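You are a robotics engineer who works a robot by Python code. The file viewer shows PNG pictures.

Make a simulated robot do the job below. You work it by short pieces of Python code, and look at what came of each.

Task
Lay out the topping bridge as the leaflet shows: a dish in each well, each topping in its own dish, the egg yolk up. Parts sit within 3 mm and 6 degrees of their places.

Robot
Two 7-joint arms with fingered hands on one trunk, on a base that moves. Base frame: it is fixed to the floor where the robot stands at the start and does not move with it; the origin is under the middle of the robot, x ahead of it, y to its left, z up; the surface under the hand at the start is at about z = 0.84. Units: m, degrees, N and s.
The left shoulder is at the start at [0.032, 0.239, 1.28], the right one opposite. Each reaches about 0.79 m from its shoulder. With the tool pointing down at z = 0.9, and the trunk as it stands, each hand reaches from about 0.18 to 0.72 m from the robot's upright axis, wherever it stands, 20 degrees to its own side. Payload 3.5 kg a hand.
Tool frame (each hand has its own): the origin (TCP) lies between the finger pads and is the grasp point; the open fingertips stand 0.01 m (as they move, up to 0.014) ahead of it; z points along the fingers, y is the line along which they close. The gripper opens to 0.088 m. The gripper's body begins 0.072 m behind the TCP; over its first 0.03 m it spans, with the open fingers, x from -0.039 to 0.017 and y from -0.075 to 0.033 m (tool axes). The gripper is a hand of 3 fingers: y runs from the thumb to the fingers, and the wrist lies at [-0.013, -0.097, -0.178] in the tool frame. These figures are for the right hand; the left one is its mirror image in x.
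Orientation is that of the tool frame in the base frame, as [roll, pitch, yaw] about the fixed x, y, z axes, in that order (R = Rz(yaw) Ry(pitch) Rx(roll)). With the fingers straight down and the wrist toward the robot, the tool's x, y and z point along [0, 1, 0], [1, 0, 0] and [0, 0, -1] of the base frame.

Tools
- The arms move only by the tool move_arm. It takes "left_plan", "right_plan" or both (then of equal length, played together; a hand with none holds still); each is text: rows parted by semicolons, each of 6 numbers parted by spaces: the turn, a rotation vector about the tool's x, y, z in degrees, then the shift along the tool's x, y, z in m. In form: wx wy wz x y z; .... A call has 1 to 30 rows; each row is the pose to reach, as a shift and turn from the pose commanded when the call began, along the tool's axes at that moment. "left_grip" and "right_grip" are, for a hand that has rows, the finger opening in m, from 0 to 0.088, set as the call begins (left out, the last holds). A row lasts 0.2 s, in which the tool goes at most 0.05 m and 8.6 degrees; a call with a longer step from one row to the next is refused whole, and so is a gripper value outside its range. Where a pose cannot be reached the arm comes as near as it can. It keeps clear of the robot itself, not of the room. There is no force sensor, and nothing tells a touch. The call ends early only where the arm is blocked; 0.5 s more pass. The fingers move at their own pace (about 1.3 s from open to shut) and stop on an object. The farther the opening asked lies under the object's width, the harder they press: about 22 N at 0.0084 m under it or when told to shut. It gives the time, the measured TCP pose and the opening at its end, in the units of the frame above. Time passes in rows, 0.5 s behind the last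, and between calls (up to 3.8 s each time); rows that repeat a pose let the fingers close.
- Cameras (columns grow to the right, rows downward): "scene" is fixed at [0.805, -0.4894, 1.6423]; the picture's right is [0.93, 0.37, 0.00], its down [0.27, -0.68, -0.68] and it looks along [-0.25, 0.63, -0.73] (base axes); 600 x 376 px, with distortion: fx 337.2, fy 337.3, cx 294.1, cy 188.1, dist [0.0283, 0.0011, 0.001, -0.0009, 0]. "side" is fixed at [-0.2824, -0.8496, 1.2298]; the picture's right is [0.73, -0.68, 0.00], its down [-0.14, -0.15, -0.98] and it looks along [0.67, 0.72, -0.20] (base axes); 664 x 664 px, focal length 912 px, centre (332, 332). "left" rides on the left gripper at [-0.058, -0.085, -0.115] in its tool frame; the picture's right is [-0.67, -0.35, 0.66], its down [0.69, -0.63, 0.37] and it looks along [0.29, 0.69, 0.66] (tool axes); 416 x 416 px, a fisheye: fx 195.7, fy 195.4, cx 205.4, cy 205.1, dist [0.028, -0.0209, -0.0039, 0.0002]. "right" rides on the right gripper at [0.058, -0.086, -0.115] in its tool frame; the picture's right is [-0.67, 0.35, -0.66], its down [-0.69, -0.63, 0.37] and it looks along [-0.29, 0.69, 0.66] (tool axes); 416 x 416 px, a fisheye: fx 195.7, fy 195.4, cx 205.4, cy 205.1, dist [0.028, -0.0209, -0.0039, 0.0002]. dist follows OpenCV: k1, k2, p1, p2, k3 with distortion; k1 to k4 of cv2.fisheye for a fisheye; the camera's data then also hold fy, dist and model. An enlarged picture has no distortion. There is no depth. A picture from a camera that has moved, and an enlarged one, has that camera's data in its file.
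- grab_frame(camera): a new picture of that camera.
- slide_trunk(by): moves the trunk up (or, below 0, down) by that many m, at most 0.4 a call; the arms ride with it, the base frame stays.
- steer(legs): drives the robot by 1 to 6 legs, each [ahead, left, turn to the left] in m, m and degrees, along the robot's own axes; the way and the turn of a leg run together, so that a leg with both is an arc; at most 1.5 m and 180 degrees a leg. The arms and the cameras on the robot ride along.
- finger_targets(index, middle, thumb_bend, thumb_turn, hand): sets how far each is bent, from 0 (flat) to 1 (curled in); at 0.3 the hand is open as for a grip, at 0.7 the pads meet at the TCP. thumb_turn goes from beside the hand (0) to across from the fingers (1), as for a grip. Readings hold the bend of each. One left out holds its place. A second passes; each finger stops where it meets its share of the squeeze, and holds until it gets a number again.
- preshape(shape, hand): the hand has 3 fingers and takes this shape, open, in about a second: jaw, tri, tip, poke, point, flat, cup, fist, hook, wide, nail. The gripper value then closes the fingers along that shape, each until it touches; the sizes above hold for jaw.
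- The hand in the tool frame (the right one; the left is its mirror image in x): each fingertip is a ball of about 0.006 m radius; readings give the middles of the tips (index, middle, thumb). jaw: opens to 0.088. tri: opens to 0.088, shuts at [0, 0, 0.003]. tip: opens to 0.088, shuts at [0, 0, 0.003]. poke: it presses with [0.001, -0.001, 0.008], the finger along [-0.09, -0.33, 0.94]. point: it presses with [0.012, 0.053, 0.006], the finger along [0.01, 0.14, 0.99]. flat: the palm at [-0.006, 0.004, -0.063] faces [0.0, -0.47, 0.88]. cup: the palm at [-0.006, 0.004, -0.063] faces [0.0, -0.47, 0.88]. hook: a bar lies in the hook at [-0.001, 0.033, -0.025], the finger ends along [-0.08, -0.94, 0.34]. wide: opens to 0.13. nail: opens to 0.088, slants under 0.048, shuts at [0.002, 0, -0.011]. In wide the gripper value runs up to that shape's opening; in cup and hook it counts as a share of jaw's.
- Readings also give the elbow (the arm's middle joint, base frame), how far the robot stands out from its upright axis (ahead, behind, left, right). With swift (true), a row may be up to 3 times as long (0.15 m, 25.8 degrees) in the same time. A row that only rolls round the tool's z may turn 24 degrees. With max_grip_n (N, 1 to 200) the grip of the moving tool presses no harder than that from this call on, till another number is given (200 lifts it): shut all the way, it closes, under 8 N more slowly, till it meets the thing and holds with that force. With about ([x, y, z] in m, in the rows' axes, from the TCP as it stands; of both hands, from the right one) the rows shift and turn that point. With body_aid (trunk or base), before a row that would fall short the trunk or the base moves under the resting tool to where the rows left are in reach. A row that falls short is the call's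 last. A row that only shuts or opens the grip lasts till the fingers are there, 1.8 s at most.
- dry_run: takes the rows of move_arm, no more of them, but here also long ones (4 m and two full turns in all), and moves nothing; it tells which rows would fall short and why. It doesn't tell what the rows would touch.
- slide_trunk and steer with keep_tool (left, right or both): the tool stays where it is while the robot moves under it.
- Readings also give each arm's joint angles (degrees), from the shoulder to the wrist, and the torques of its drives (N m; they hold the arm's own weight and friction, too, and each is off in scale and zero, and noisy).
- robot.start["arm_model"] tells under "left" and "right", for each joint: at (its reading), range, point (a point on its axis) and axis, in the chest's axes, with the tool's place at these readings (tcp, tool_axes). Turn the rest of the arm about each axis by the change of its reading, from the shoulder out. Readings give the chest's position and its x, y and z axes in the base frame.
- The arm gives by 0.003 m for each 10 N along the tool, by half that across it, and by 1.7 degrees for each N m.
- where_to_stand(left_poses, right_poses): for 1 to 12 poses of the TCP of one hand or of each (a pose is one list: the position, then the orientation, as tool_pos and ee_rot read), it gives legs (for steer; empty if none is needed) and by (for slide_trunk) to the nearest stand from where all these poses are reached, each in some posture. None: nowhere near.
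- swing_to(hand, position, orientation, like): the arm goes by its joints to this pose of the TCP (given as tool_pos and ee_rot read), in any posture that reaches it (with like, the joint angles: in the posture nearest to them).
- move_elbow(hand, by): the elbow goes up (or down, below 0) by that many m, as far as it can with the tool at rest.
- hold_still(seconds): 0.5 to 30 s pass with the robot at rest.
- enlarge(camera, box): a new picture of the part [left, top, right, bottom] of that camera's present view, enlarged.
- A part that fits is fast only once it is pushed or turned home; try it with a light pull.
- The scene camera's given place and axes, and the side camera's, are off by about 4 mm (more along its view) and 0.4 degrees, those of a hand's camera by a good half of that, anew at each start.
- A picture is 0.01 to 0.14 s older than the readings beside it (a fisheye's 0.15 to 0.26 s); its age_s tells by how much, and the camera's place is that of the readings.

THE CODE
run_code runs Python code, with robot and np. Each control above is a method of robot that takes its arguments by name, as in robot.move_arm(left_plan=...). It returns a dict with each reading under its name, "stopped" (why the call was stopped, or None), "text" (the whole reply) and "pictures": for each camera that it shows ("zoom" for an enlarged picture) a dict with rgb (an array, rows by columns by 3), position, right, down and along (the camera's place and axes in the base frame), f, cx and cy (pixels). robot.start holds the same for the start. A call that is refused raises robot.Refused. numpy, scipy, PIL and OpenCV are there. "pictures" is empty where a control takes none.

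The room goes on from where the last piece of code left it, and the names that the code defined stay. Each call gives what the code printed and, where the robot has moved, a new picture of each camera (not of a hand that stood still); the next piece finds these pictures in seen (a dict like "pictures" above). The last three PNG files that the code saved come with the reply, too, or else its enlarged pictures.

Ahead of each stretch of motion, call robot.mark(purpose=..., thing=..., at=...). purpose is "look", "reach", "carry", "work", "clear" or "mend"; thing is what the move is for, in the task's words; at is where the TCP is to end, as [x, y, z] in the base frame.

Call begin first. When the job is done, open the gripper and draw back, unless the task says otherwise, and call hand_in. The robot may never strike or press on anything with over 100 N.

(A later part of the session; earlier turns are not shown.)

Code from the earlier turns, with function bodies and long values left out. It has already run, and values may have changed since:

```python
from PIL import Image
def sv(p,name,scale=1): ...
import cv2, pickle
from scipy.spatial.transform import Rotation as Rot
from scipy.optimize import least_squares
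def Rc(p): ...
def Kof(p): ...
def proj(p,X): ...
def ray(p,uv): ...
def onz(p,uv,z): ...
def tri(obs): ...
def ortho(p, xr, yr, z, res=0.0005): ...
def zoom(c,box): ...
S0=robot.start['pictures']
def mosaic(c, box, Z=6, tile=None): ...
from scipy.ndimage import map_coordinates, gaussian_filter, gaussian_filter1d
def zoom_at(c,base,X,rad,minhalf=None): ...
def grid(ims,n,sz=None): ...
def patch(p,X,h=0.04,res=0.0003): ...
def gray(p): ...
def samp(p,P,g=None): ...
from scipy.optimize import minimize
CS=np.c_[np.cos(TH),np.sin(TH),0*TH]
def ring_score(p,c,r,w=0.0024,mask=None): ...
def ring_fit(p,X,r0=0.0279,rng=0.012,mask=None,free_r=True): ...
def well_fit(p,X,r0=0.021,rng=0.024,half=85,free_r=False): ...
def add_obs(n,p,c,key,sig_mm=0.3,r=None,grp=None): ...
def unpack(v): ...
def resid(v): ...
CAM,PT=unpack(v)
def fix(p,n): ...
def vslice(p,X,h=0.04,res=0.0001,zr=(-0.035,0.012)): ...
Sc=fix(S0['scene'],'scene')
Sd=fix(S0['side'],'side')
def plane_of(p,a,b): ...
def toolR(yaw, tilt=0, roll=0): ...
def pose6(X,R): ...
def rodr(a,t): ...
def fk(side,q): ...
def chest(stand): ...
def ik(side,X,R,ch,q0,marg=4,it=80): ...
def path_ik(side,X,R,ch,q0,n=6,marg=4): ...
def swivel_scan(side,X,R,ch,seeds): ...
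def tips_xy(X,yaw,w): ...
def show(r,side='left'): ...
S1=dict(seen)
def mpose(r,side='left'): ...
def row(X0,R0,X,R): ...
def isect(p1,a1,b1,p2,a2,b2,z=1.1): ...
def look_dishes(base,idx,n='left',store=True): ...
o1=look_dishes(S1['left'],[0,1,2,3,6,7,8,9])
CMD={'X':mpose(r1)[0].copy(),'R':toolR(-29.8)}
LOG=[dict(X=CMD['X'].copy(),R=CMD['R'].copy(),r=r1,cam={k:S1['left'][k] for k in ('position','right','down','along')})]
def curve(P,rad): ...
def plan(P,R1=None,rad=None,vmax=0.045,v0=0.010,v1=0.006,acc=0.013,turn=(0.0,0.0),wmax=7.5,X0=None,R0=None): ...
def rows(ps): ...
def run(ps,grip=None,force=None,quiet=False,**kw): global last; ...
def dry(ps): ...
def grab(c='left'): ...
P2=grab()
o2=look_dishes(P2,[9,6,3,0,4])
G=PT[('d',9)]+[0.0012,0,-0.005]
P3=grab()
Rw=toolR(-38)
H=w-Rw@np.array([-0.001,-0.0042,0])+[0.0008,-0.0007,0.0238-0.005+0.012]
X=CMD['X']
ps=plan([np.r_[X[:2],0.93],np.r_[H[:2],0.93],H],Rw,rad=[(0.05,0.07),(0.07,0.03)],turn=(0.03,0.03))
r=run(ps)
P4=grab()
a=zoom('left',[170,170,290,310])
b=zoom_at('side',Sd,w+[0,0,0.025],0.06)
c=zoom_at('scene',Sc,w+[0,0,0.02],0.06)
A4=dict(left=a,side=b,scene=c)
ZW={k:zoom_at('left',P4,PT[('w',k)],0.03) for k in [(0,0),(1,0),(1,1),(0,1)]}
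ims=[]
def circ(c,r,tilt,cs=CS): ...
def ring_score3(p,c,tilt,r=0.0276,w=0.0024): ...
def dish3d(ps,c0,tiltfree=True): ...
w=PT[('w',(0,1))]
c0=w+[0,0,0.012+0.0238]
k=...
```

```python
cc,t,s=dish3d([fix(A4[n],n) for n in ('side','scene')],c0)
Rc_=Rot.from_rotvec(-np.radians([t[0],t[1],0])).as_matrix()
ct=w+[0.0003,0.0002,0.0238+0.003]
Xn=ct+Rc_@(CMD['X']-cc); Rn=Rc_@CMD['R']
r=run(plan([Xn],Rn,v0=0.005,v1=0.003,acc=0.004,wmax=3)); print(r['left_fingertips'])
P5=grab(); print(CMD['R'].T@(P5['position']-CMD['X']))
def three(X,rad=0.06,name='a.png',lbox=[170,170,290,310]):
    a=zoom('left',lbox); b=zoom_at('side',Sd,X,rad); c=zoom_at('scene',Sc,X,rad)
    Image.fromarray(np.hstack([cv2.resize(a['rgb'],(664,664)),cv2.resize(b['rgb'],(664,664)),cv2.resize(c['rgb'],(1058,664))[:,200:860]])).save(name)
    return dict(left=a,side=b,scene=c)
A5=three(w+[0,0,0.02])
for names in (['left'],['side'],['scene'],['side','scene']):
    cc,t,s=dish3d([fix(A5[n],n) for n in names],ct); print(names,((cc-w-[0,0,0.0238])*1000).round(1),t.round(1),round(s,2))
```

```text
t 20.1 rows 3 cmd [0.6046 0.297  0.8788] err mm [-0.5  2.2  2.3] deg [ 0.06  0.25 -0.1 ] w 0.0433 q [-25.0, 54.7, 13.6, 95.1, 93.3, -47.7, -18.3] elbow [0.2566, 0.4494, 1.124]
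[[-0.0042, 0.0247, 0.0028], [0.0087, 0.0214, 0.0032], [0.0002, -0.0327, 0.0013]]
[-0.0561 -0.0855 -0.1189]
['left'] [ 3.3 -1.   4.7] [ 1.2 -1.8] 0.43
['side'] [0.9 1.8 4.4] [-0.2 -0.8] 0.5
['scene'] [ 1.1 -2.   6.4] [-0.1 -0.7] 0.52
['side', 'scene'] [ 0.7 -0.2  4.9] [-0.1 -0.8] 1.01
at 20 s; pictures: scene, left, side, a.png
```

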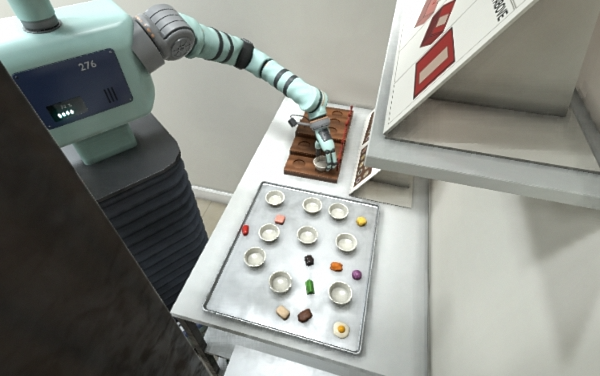

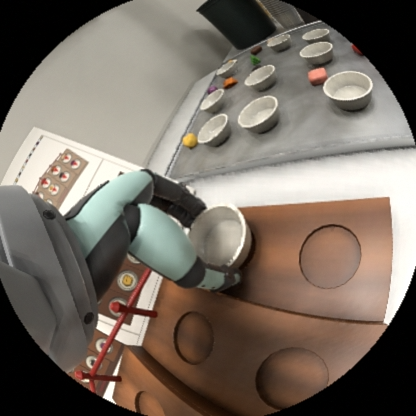

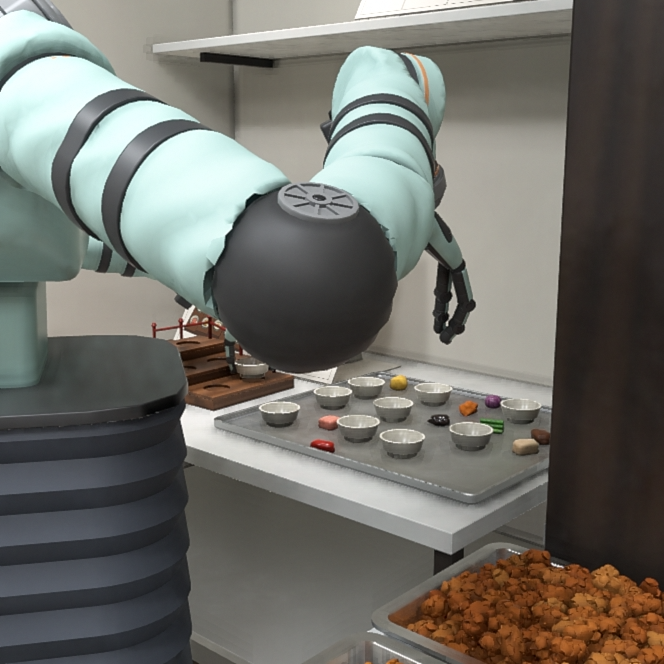

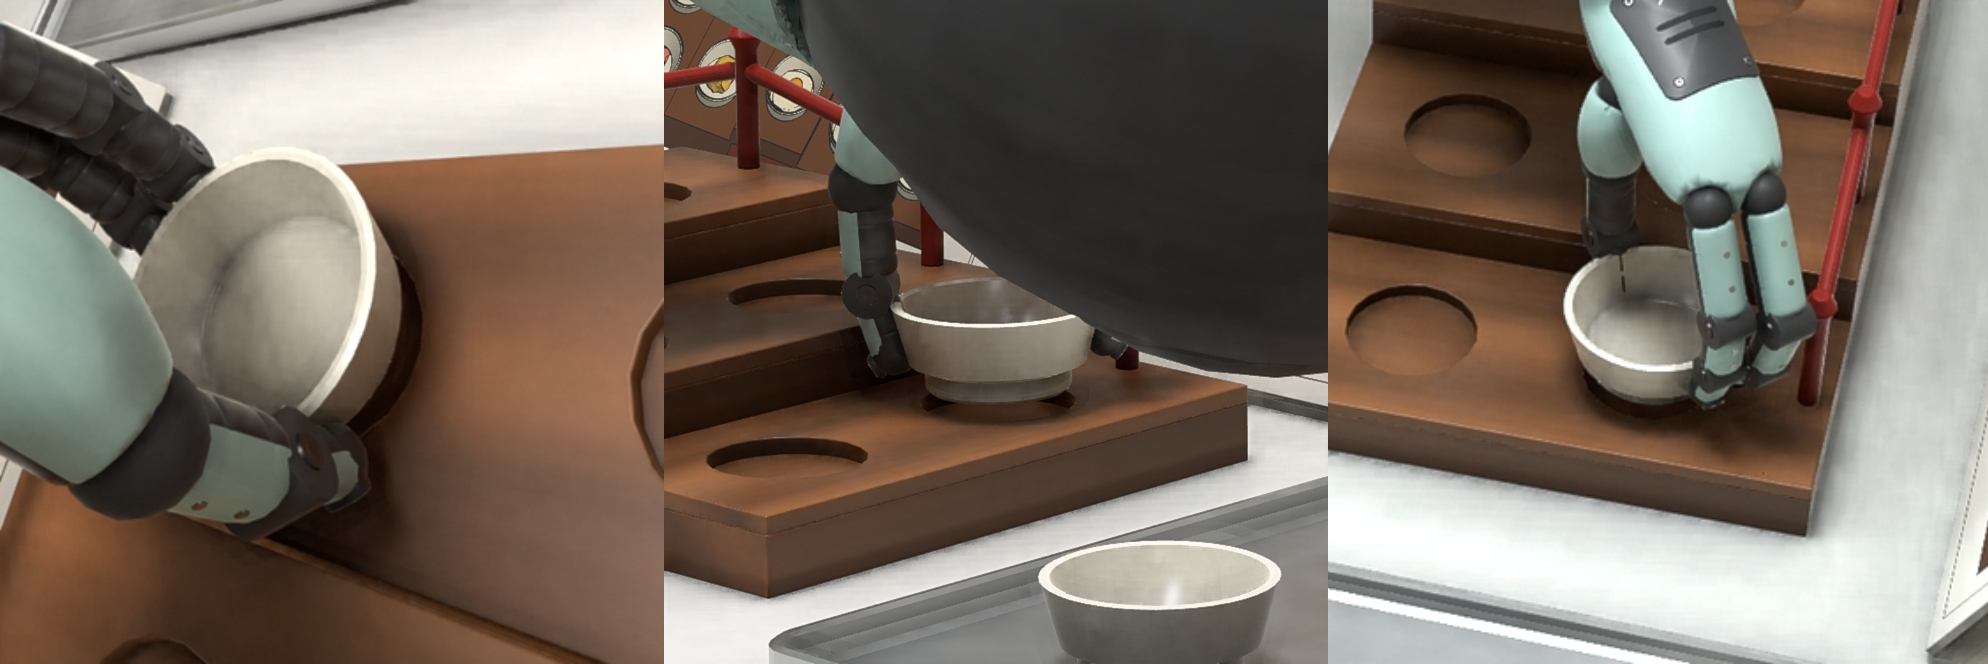

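```python
Xn=CMD['X']+[-0.0003,0,-0.0085]
r=run(plan([Xn],v0=0.004,v1=0.002,acc=0.003)); print(r['left_fingertips'])
A6=three(w+[0,0,0.02])
cc,t,s=dish3d([fix(A6[n],n) for n in ('side','scene')],w+[0,0,0.020]); print(((cc-w-[0,0,0.0238])*1000).round(1),t.round(1),round(s,2))
if cc[2]-w[2]-0.0238<-0.002:
    robot.mark(purpose='clear',thing='dish in its well',at=(CMD['X']+[0,0,0.05]).tolist())
    r=run([(CMD['X'].copy(),CMD['R'].copy())],grip=0.068); print(r['left_fingertips'])
    P7=grab(); A7=three(w+[0,0,0.02],name='b.png')
    cc,t,s=dish3d([fix(A7[n],n) for n in ('side','scene')],w+[0,0,0.019]); print(((cc-w-[0,0,0.0238])*1000).round(1),t.round(1),round(s,2))
```

```text
t 20.9 rows 3 cmd [0.6043 0.297  0.8703] err mm [0.7 1.3 4.8] deg [ 0.18  0.41 -0.11] w 0.0433 q [-24.2, 54.2, 12.8, 94.0, 93.1, -47.5, -19.0] elbow [0.2585, 0.4444, 1.1175]
[[-0.0044, 0.024, 0.0027], [0.0087, 0.0214, 0.0032], [-0.0001, -0.0344, 0.0022]]
[ 0.6 -0.1 -1.9] [-0.  -0.5] 1.06
at 21 s; pictures: scene, left, side, a.png
```

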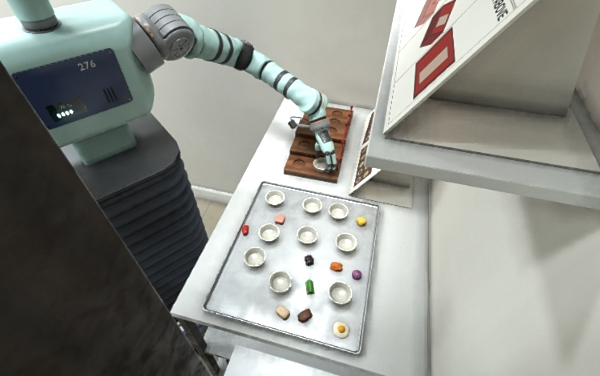

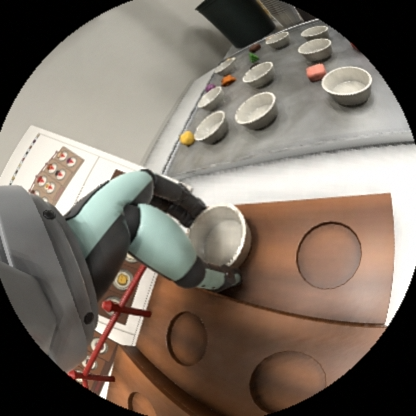

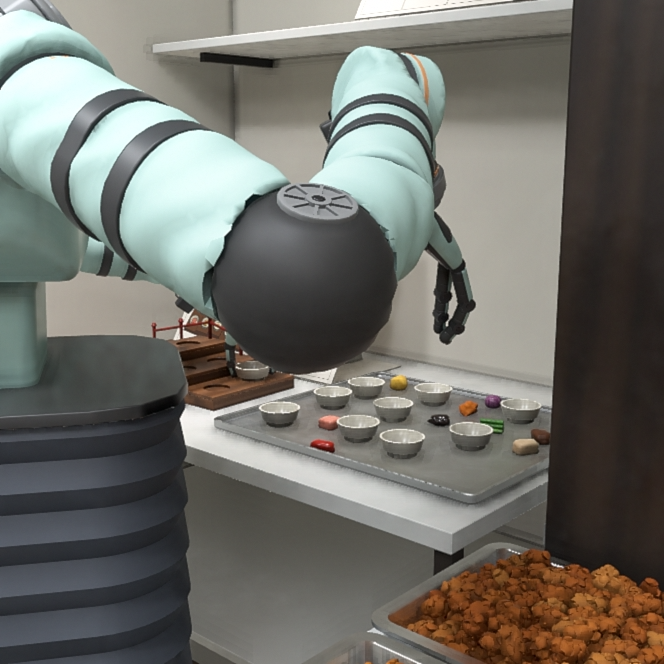

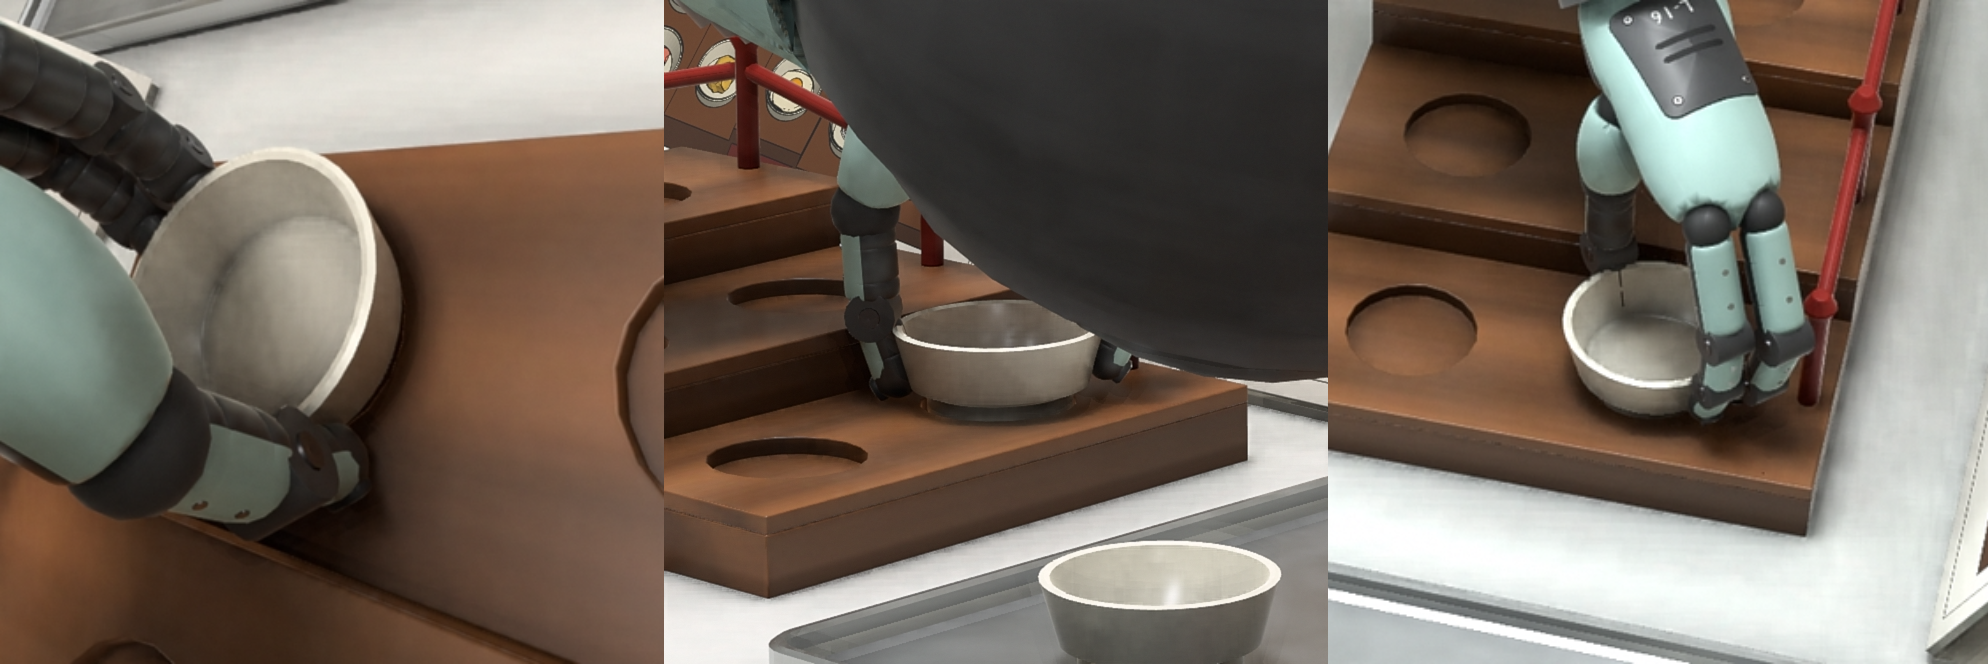

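```python
for l in LOG: print(l['r']['left_joint torques'],l['r']['left_joint angles'],l['r']['chest position'])
b=zoom('side',[220,350,280,395]); sv(b,'a.png',1.5)
```

```text
[9.79, 2.03, -0.09, 3.22, 0.13, 0.23, -0.06] [40.1, 3.5, 6.8, 117.8, 73.1, -163.2, 77.5] [0.0571, 0.0019, 1.2756]
[9.5, -0.79, 2.7, 4.56, -0.04, 0.1, -0.03] [30.6, 12.8, -33.3, 93.8, 32.2, -97.5, 72.4] [0.0572, 0.0015, 1.2766]
[8.35, 0.08, 2.92, 4.95, -0.03, 0.18, -0.07] [29.2, 13.4, -37.0, 86.8, 26.5, -86.2, 71.1] [0.0572, 0.0015, 1.2766]
[8.67, 0.07, 2.55, 4.56, -0.06, 0.13, 0.01] [29.1, 13.4, -37.0, 86.8, 26.5, -86.2, 71.1] [0.0572, 0.0015, 1.2766]
[0.43, 9.11, 5.11, 2.5, 0.3, 0.32, -0.03] [-24.8, 59.0, 12.0, 98.2, 87.4, -50.9, -7.7] [0.0568, 0.0033, 1.2758]
[0.15, 9.04, 5.02, 2.56, 0.33, 0.41, 0.03] [-25.0, 54.7, 13.6, 95.1, 93.3, -47.7, -18.3] [0.0568, 0.0033, 1.2758]
[-1.31, 8.12, 2.77, 1.66, 0.09, -0.05, -0.09] [-24.2, 54.2, 12.8, 94.0, 93.1, -47.5, -19.0] [0.0554, 0.003, 1.2757]
at 21 s; pictures: a.png
```

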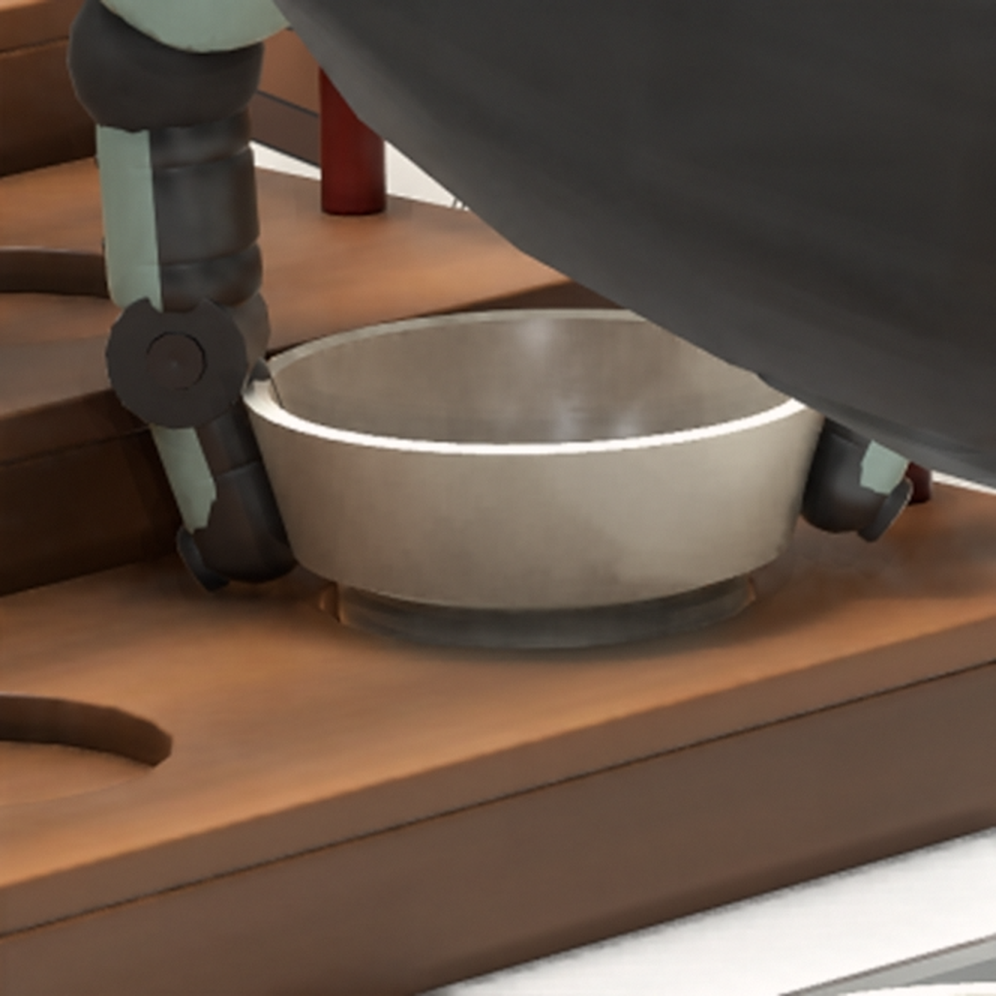

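```python
robot.mark(purpose='clear',thing='dish in its well',at=(CMD['X']+[0,0,0.05]).tolist())
Xn=CMD['X']+[0,0,0.003]
r=run([(Xn,CMD['R'].copy())]*2,grip=0.068); print(r['left_fingertips'],r['left_joint torques'])
P7=grab(); A7=three(w+[0,0,0.02])
cc,t,s=dish3d([fix(A7[n],n) for n in ('side','scene')],w+[0,0,0.019]); print(((cc-w-[0,0,0.0238])*1000).round(1),t.round(1),round(s,2))
```

```text
t 21.8 rows 2 cmd [0.6043 0.297  0.8733] err mm [0.3 1.2 3.5] deg [ 0.04  0.39 -0.11] w 0.0512 q [-24.5, 54.3, 13.0, 94.4, 93.1, -47.4, -18.9] elbow [0.2551, 0.4478, 1.1192]
[[-0.0047, 0.0289, 0.003], [0.0108, 0.0262, 0.0029], [-0.0002, -0.0386, 0.0024]] [-0.62, 8.92, 5.19, 3.15, 0.38, 0.34, -0.08]
[ 0.7 -0.4 -4.1] [-0.1 -0.2] 1.25
at 22 s; pictures: scene, left, side, a.png
```

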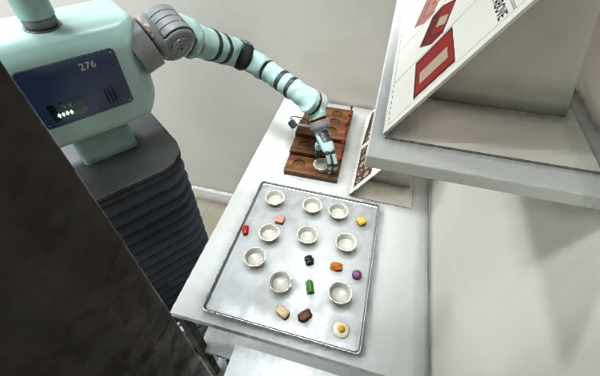

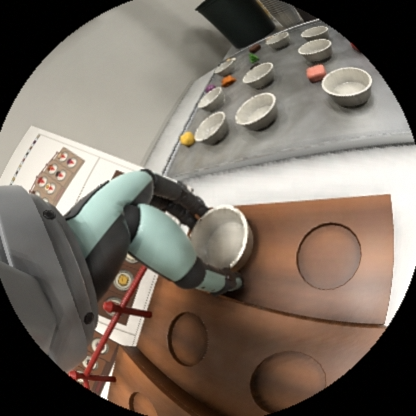

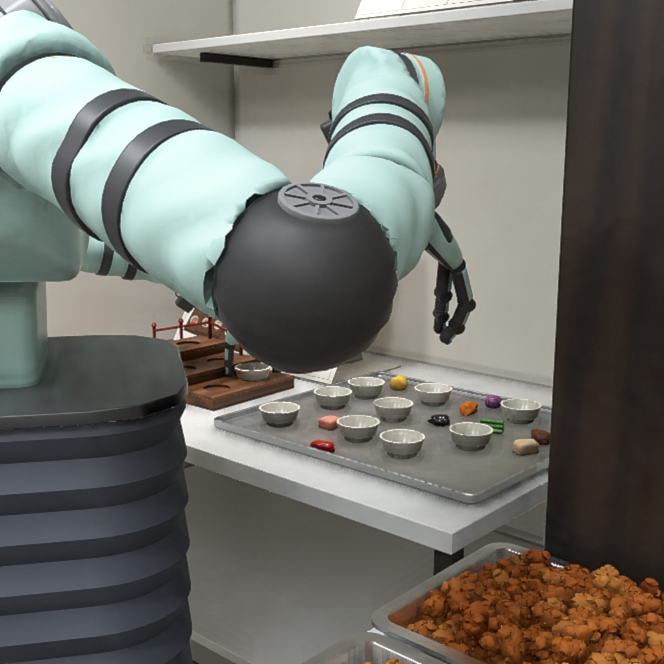

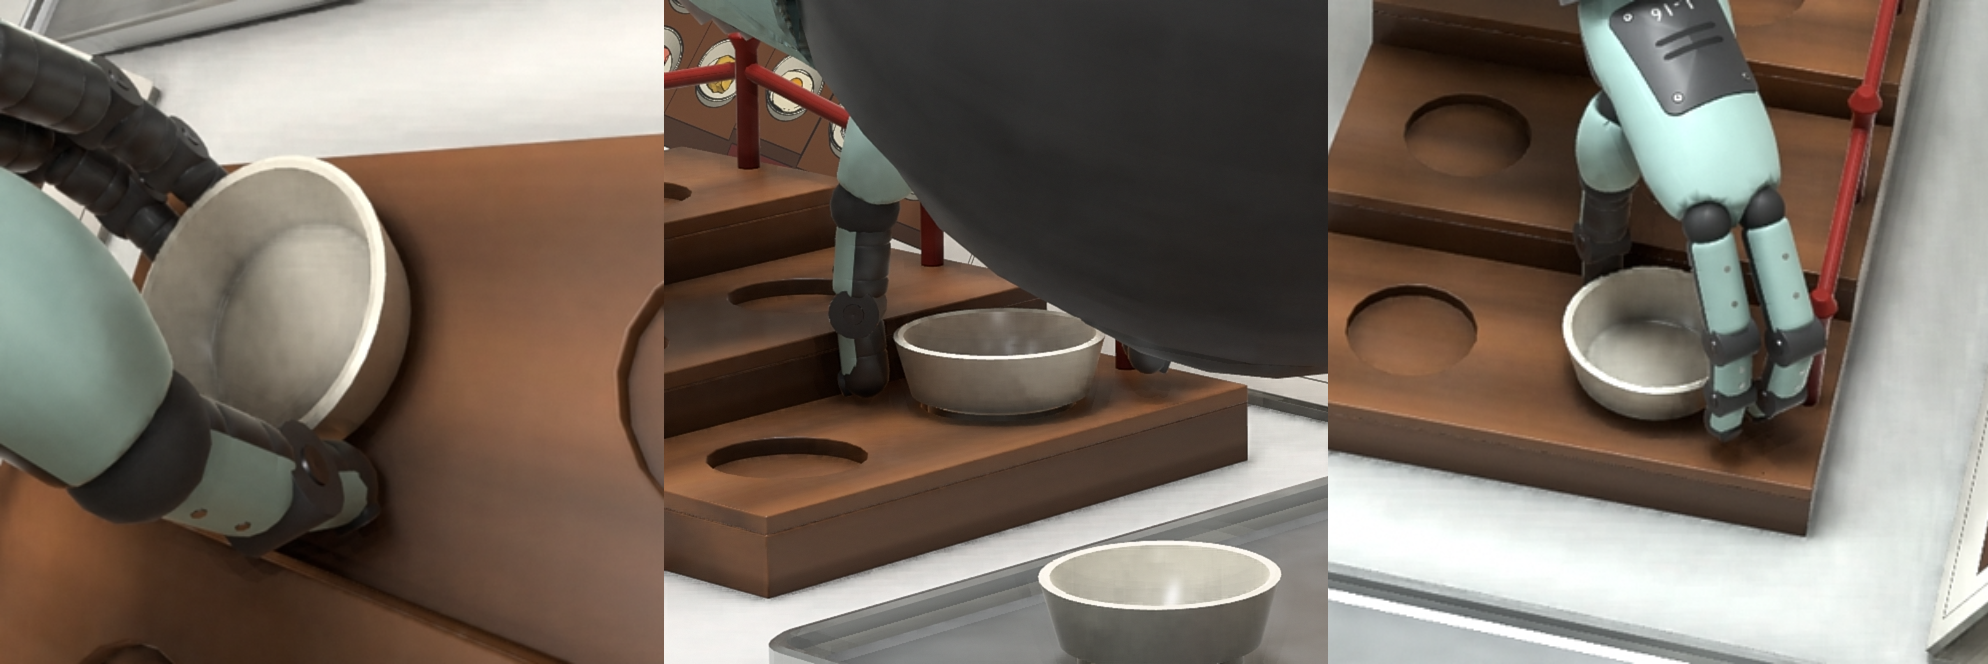

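```python
def lgray(p):
    if 'lg' not in p: p['lg']=gaussian_filter(np.log(p['rgb'].astype(np.float32)[...,0]+8),0.7)
    return p['lg']
def woodmask(p):
    if 'wm' not in p:
        a=gaussian_filter(p['rgb'].astype(np.float32),(1,1,0)); p['wm']=((a[...,0]>a[...,2]*1.22+2)&(a[...,0]<a[...,1]*2.3)).astype(np.float32)
    return p['wm']
def well_fit2(p,X,rng=0.005,r0=0.0213):
    X=np.array(X,float); g=lgray(p); wm=woodmask(p)
    a=X-np.array(p['position']); off=a[:2]/(-a[2])*0.004*-1  # floor edge as seen in the top plane
    def sc(c,w):
        P=c+CS[None]*np.array([r0-w,r0+w])[:,None,None]; I=samp(p,P,g); m=samp(p,P,wm).min(0)
        s1=np.nansum(np.tanh(np.abs(I[1]-I[0])/0.12)*m)
        P=c+np.r_[off,0]+CS[None]*np.array([0.0205-w,0.0205+w])[:,None,None]; I=samp(p,P,g); m=samp(p,P,wm).min(0)
        vis=np.linalg.norm(off+CS[:,:2]*0.0205,axis=1)<0.0205
        return (s1+0.7*np.nansum(np.tanh(np.abs(I[1]-I[0])/0.12)*m*vis))/len(CS)
    c=[(-sc(X+[x,y,0],0.0005),x,y) for x in np.arange(-rng,rng+1e-6,0.0005) for y in np.arange(-rng,rng+1e-6,0.0005)]; c.sort()
    v0=np.array(c[0][1:])*1e3
    o=minimize(lambda v:-sc(X+[v[0]/1e3,v[1]/1e3,0],0.00035),v0,method='Nelder-Mead',options=dict(initial_simplex=np.vstack([v0,v0+np.eye(2)*0.3]),xatol=0.01,fatol=1e-4))
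    return X+[o.x[0]/1e3,o.x[1]/1e3,0],-o.fun
def ring_fit2(p,X,rng=0.005):
    X=np.array(X,float); f=lambda v:-ring_score3(p,X+[v[0]/1e3,v[1]/1e3,0],(0,0))
    c=[(f((x,y)),x,y) for x in np.arange(-rng,rng+1e-6,0.0007)*1e3 for y in np.arange(-rng,rng+1e-6,0.0007)*1e3]; c.sort(); v0=np.array(c[0][1:])
    o=minimize(f,v0,method='Nelder-Mead',options=dict(initial_simplex=np.vstack([v0,v0+np.eye(2)*0.3]),xatol=0.01,fatol=1e-4))
    return X+[o.x[0]/1e3,o.x[1]/1e3,0],-o.fun
DW={(0,1):cc.copy()}  # rims of placed dishes
ims=[]; V7=[]
for key,X in [(('w',k),PT[('w',k)]) for k in [(0,0),(1,0),(1,1)]]+[(('p',(0,1)),DW[(0,1)])]+[(('d',i),PT[('d',i)]) for i in (0,1,2,3,4)]:
    z=zoom_at('left',P7,X,0.036); zf=fix(z,'left')
    c,s=(well_fit2 if key[0]=='w' else ring_fit2)(zf,X,0.005 if key[0]!='d' else 0.009); print(key,((c-X)*1000).round(1),round(s,2))
    V7.append((key,z,proj(zf,c)[0],s))
    o=patch(zf,c,0.035,0.0002); o=np.clip(o*(1.6 if key[0]=='w' else 1),0,255).astype(np.uint8); o=cv2.resize(o,(350,350)); cv2.circle(o,(175,175),int((0.0213 if key[0]=='w' else 0.0276)/0.0002),(0,255,0),1); ims.append(o)
Image.fromarray(grid(ims,5)).save('a.png')
for k,z in ZW.items():
    c,s=well_fit2(fix(z,'left'),PT[('w',k)]); print('P4',k,((c-PT[('w',k)])*1000).round(1),round(s,2))
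```

```text
('w', (0, 0)) [ 1.7 -0.1  0. ] 1.34
('w', (1, 0)) [ 1.9 -0.8  0. ] 1.01
('w', (1, 1)) [ 2.2 -0.3  0. ] 1.25
('p', (0, 1)) [ 1.3 -0.6  0. ] 0.47
('d', 0) [1.7 0.1 0. ] 0.94
('d', 1) [1.2 0.  0. ] 0.95
('d', 2) [ 1.2 -0.1  0. ] 0.95
('d', 3) [1.5 0.4 0. ] 0.92
('d', 4) [1.3 0.6 0. ] 0.96
P4 (0, 0) [ 0.1 -2.3  0. ] 1.34
P4 (1, 0) [ 0.2 -3.2  0. ] 1.2
P4 (1, 1) [ 0.2 -3.   0. ] 1.26
P4 (0, 1) [ 0.1 -3.1  0. ] 0.53
at 22 s; pictures: a.png
```

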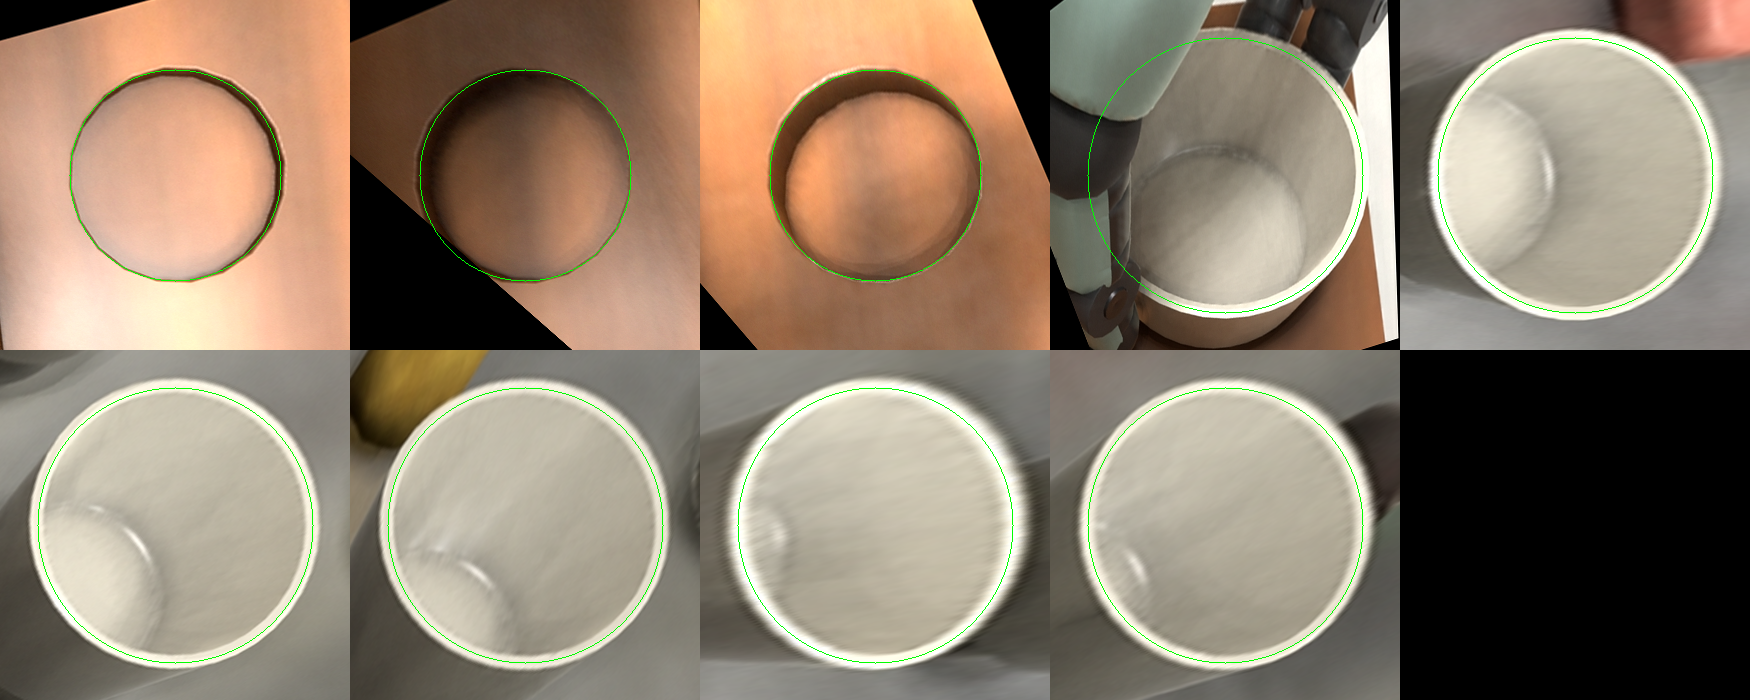

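```python
def setpose(p,o,R):
    q=dict(p); q['position']=o; q['right'],q['down'],q['along']=R; return q
def pnp(base,obs):
    # obs: (world point, zoom picture, pixel, sigma mm)
    b=fix(base,'left'); o0=np.array(b['position']); R0=Rc(b)
    D=[Rc(z)@ray(z,uv)[0] for X,z,uv,s in obs]
    def res(v):
        R=Rot.from_rotvec(v[3:]).as_matrix()@R0; out=[]
        for (X,z,uv,s),d in zip(obs,D):
            c=R@(X-o0-v[:3]); n=np.linalg.norm(c); out+=list((c-d*n)/(s/1e3))
        return np.r_[out,v[:3]/0.002,v[3:]/np.radians(0.2)]
    s=least_squares(res,np.zeros(6),x_scale=0.001,loss='soft_l1'); v=s.x
    return o0+v[:3],Rot.from_rotvec(v[3:]).as_matrix()@R0,np.r_[v[:3]*1e3,np.degrees(v[3:])],np.abs(res(v)[:-6]).max()
def wp(key): return DW[key[1]] if key[0]=='p' else PT[key]
VIEWS=[]
VIEWS.append((0,S1['left'],[(PT[('d',i)],o[0],o[1],0.3) for i,o in o1.items() if o[4]>1.8]))
VIEWS.append((1,P2,[(PT[('d',i)],o[0],o[1],0.3) for i,o in o2.items() if o[4]>1.5]))
ob=[]
for k,z in ZW.items():
    zf=fix(z,'left'); c,s=well_fit2(zf,PT[('w',k)]); ob.append((PT[('w',k)],z,proj(zf,c)[0],0.35))
VIEWS.append((4,P4,ob))
VIEWS.append((7,P7,[(wp(k),z,uv,0.35) for k,z,uv,s in V7]))
for j,b,ob in VIEWS:
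    o,R,v,m=pnp(b,ob); l=LOG[j]; l['pnp']=(o,R); X,Rm=mpose(l['r'])
    print(j,v.round(2),round(m,1),'| in reading',(Rm.T@(o-X)*1e3).round(1),'| in cmd',(l['R'].T@(o-l['X'])*1e3).round(1), '| rot in cmd',np.degrees(Rot.from_matrix(R@l['R']@(Rc(S0['left'])@toolR(0)).T).as_rotvec()).round(2))
for l in LOG:
    X,Rm=mpose(l['r']); 
    print(l['X'],((X-l['X'])*1e3).round(1),np.degrees(Rot.from_matrix(Rm@l['R'].T).as_rotvec()).round(2), None if l['cam'] is None else ((l['cam']['position']-(l['X']+l['R']@np.array([-0.0585,-0.0850,-0.1148])))*1e3).round(1))
```

```text
0 [-1.22 -0.07 -0.7  -0.01  0.02  0.04] 0.7 | in reading [ -57.3  -86.4 -113.4] | in cmd [ -57.3  -86.2 -113.6] | rot in cmd [-0.23 -0.07 -0.3 ]
1 [-0.83 -0.28 -1.58  0.06 -0.03  0.07] 1.2 | in reading [ -56.5  -86.  -112.8] | in cmd [ -58.   -87.1 -114.4] | rot in cmd [ 0.01 -0.02 -0.2 ]
4 [-0.13  2.68  0.46  0.09 -0.01  0.05] 1.1 | in reading [ -53.8  -87.6 -112.7] | in cmd [ -53.6  -88.2 -114.4] | rot in cmd [-0.2  -0.21 -0.29]
7 [-1.83  0.53  0.27  0.    0.    0.04] 1.3 | in reading [ -56.8  -87.6 -112.7] | in cmd [ -55.3  -87.2 -117. ] | rot in cmd [-0.13 -0.37 -0.37]
[ 0.5924 -0.0703  1.1234] [0. 0. 0.] [0.05 0.09 0.  ] [ 0.9 -0.4  0.1]
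[ 0.5461 -0.1927  0.9119] [-1.8 -0.1  1.5] [0.14 0.04 0.2 ] [-0.6 -0.4  1.8]
[ 0.5463 -0.1927  0.8619] [0.  1.8 0.7] [0.19 0.12 0.2 ] None
[ 0.5463 -0.1927  0.8619] [0.1 1.8 1. ] [0.14 0.04 0.2 ] [-1.   1.6  0.9]
[0.604  0.2973 0.8899] [-0.4  0.2  1.6] [-0.08  0.06 -0.1 ] [ 0.5  1.1 -0.2]
[0.6046 0.297  0.8788] [-0.5  2.2  2.3] [ 0.06  0.25 -0.1 ] [0.9 2.6 4. ]
[0.6043 0.297  0.8703] [0.7 1.3 4.8] [ 0.18  0.41 -0.11] None
[0.6043 0.297  0.8733] [0.3 1.2 3.5] [ 0.04  0.39 -0.11] [1.8 1.5 2.4]
at 22 s; pictures: none, as the robot has not moved
```

```python
MOUNT=np.array([-0.0575,-0.0865,-0.1133])
def to_dish(i,yaw,zc,via=None,dz=-0.002,off=(0.0008,-0.0003),grip=0.072,first=(0,0,0)):
    d=PT[('d',i)]; Rg=toolR(yaw); G=d+[off[0],off[1],dz]-Rg@np.array([0.001,0,0]); X=CMD['X']
    P=[np.r_[(X+first)[:2],zc]]+([] if via is None else [np.array(v) for v in via])+[np.r_[G[:2],min(zc,0.93)],G]
    rad=[(max(zc-X[2]-0.022,0.01),0.06)]+[0.08]*(0 if via is None else len(via))+[(0.07,min(zc,0.93)-G[2]-0.022)]
    ps=plan(P,Rg,rad=rad,turn=(0.035,0.035),v1=0.005); t=dry(ps); print(len(ps),t)
    assert t.startswith('every')
    robot.mark(purpose='reach',thing='next dish',at=G.tolist())
    return run(ps,grip=grip)
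def locate(base,keys,verbose=False):
    ob=[]; b=fix(base,'left')
    for key in keys:
        X=wp(key); uv=proj(b,X)[0]; v=X-b['position']; ang=np.degrees(np.arccos(v@b['along']/np.linalg.norm(v)))
        if ang>62 or hidden(b,X): continue
        z=zoom_at('left',base,X,0.034); zf=fix(z,'left'); dist=np.linalg.norm(v)
        c,s=(well_fit2 if key[0]=='w' else ring_fit2)(zf,X,0.005 if dist<0.25 else 0.008)
        ok=s>(0.75 if key[0]=='w' else 0.55)
        if verbose: print('  ',key,((c-X)*1e3).round(1),round(s,2),ok)
        if ok: ob.append((X,z,proj(zf,c)[0],0.35))
    o,R,v,m=pnp(base,ob); LOG[-1]['pnp']=(o,R)
    print('pnp n',len(ob),v.round(2),round(m,1),'hand-cmd mm',((o-CMD['R']@MOUNT-CMD['X'])*1e3).round(1))
    return o,R
HM=np.zeros((416,416),np.uint8)
cv2.fillPoly(HM,[np.array([(0,185),(60,205),(110,178),(150,168),(190,183),(208,205),(190,228),(205,260),(245,272),(250,298),(215,298),(180,284),(130,255),(100,300),(90,370),(0,416)])],1)
def hidden(b,X):
    u,v=proj(b,X)[0]
    if not(0<=u<416 and 0<=v<416) or np.hypot(u-205,v-205)>205: return True
    return HM[int(v),int(u)]>0
TRAY=set(range(9))
r=to_dish(0,12,0.925,first=CMD['R']@np.array([0,-0.003,0])); print(r['left_fingertips'])
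P=grab(); TRAY.discard(0)
o,R=locate(P,[('d',i) for i in TRAY],True)
A=three(PT[('d',0)]); 
```

```text
11 every row is in reach
t 24.8 rows 11 cmd [0.5096 0.118  0.8649] err mm [-1.2  1.  -0.5] deg [ 0.1   0.02 -0.4 ] w 0.0712 q [-14.3, 21.7, -10.5, 125.5, 19.0, -101.5, 87.8] elbow [0.209, 0.3125, 0.9965]
[[-0.0048, 0.0416, 0.0042], [0.0103, 0.0419, 0.0028], [-0.0002, -0.0426, 0.0023]]
   ('d', 1) [0.5 0.4 0. ] 0.73 True
   ('d', 2) [-0.1  0.6  0. ] 0.96 True
   ('d', 3) [0.2 1.  0. ] 0.96 True
   ('d', 4) [0.3 0.9 0. ] 0.96 True
   ('d', 5) [-0.2  0.6  0. ] 0.81 True
   ('d', 8) [0.8 0.3 0. ] 0.72 True
pnp n 6 [-0.39 -1.02  0.22  0.06  0.04 -0.01] 0.7 hand-cmd mm [-1.3  0.3  1. ]
at 25 s; pictures: scene, left, side, a.png
```

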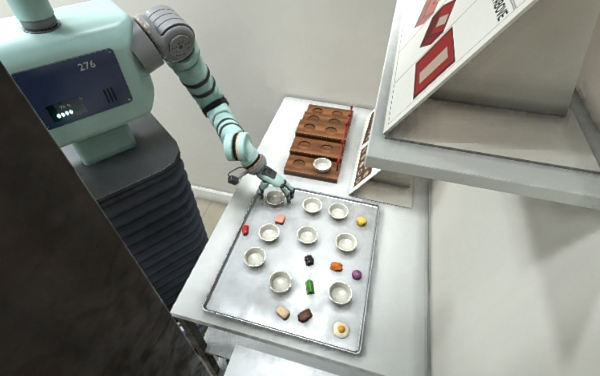

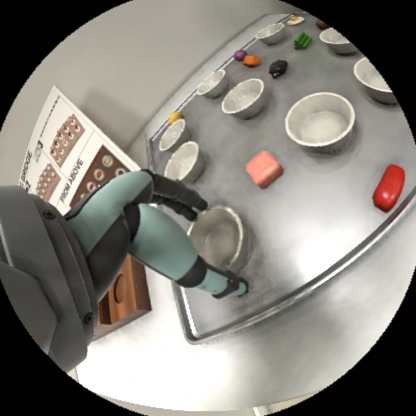

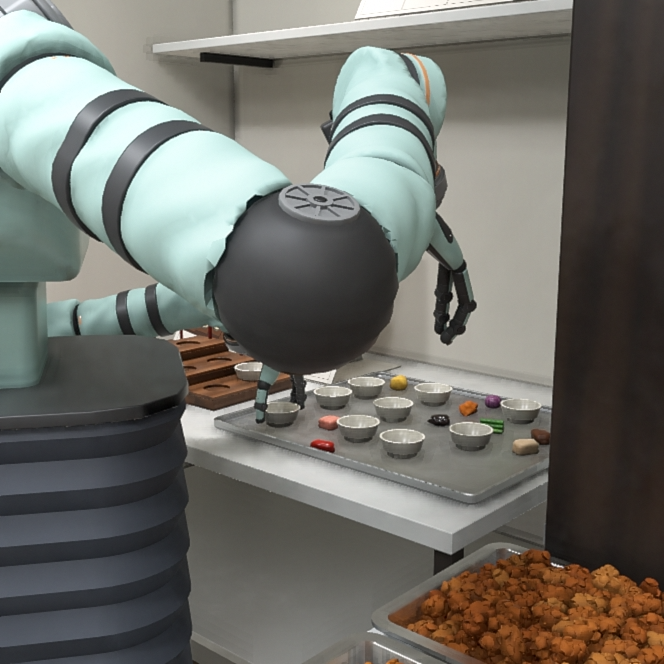

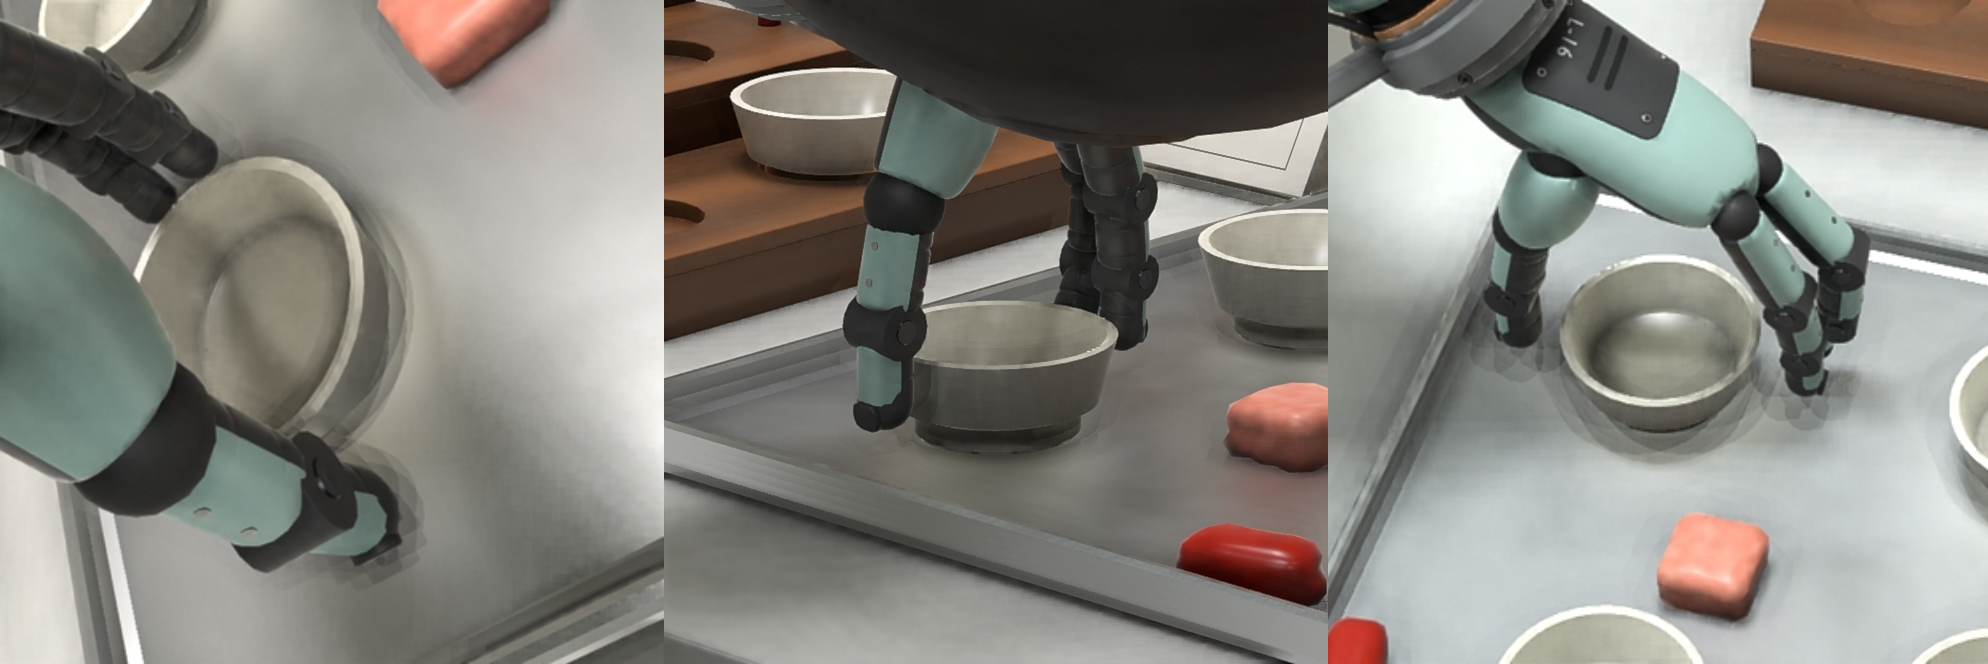

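```python
def hold(): return [(CMD['X'].copy(),CMD['R'].copy())]
r=run(hold(),grip=0.050,force=10); print(r['left_fingertips'],r['left_bend'])
A=three(PT[('d',0)])
cc,t,s=dish3d([fix(A[n],n) for n in ('side','scene')],PT[('d',0)]); print(((cc-PT[('d',0)])*1000).round(1),t.round(1),round(s,2))
print('in tool',CMD['R'].T@(cc-(o-CMD['R']@MOUNT))*1e3)
```

```text
t 26.3 rows 1 cmd [0.5096 0.118  0.8649] err mm [-0.9  1.  -0.2] deg [0.2  0.04 0.1 ] w 0.0491 q [-14.2, 21.4, -10.3, 125.4, 19.0, -101.8, 88.0] elbow [0.2131, 0.3131, 0.9976]
[[-0.0044, 0.0327, 0.0039], [0.0097, 0.031, 0.0022], [0.0002, -0.0291, 0.003]] [0.46, 0.47, 0.49, 1.0]
[4.1 0.5 0.4] [-0.3  0.4] 1.07
in tool [ 0.4603  4.6314 -1.4141]
at 26 s; pictures: scene, left, side, a.png
```

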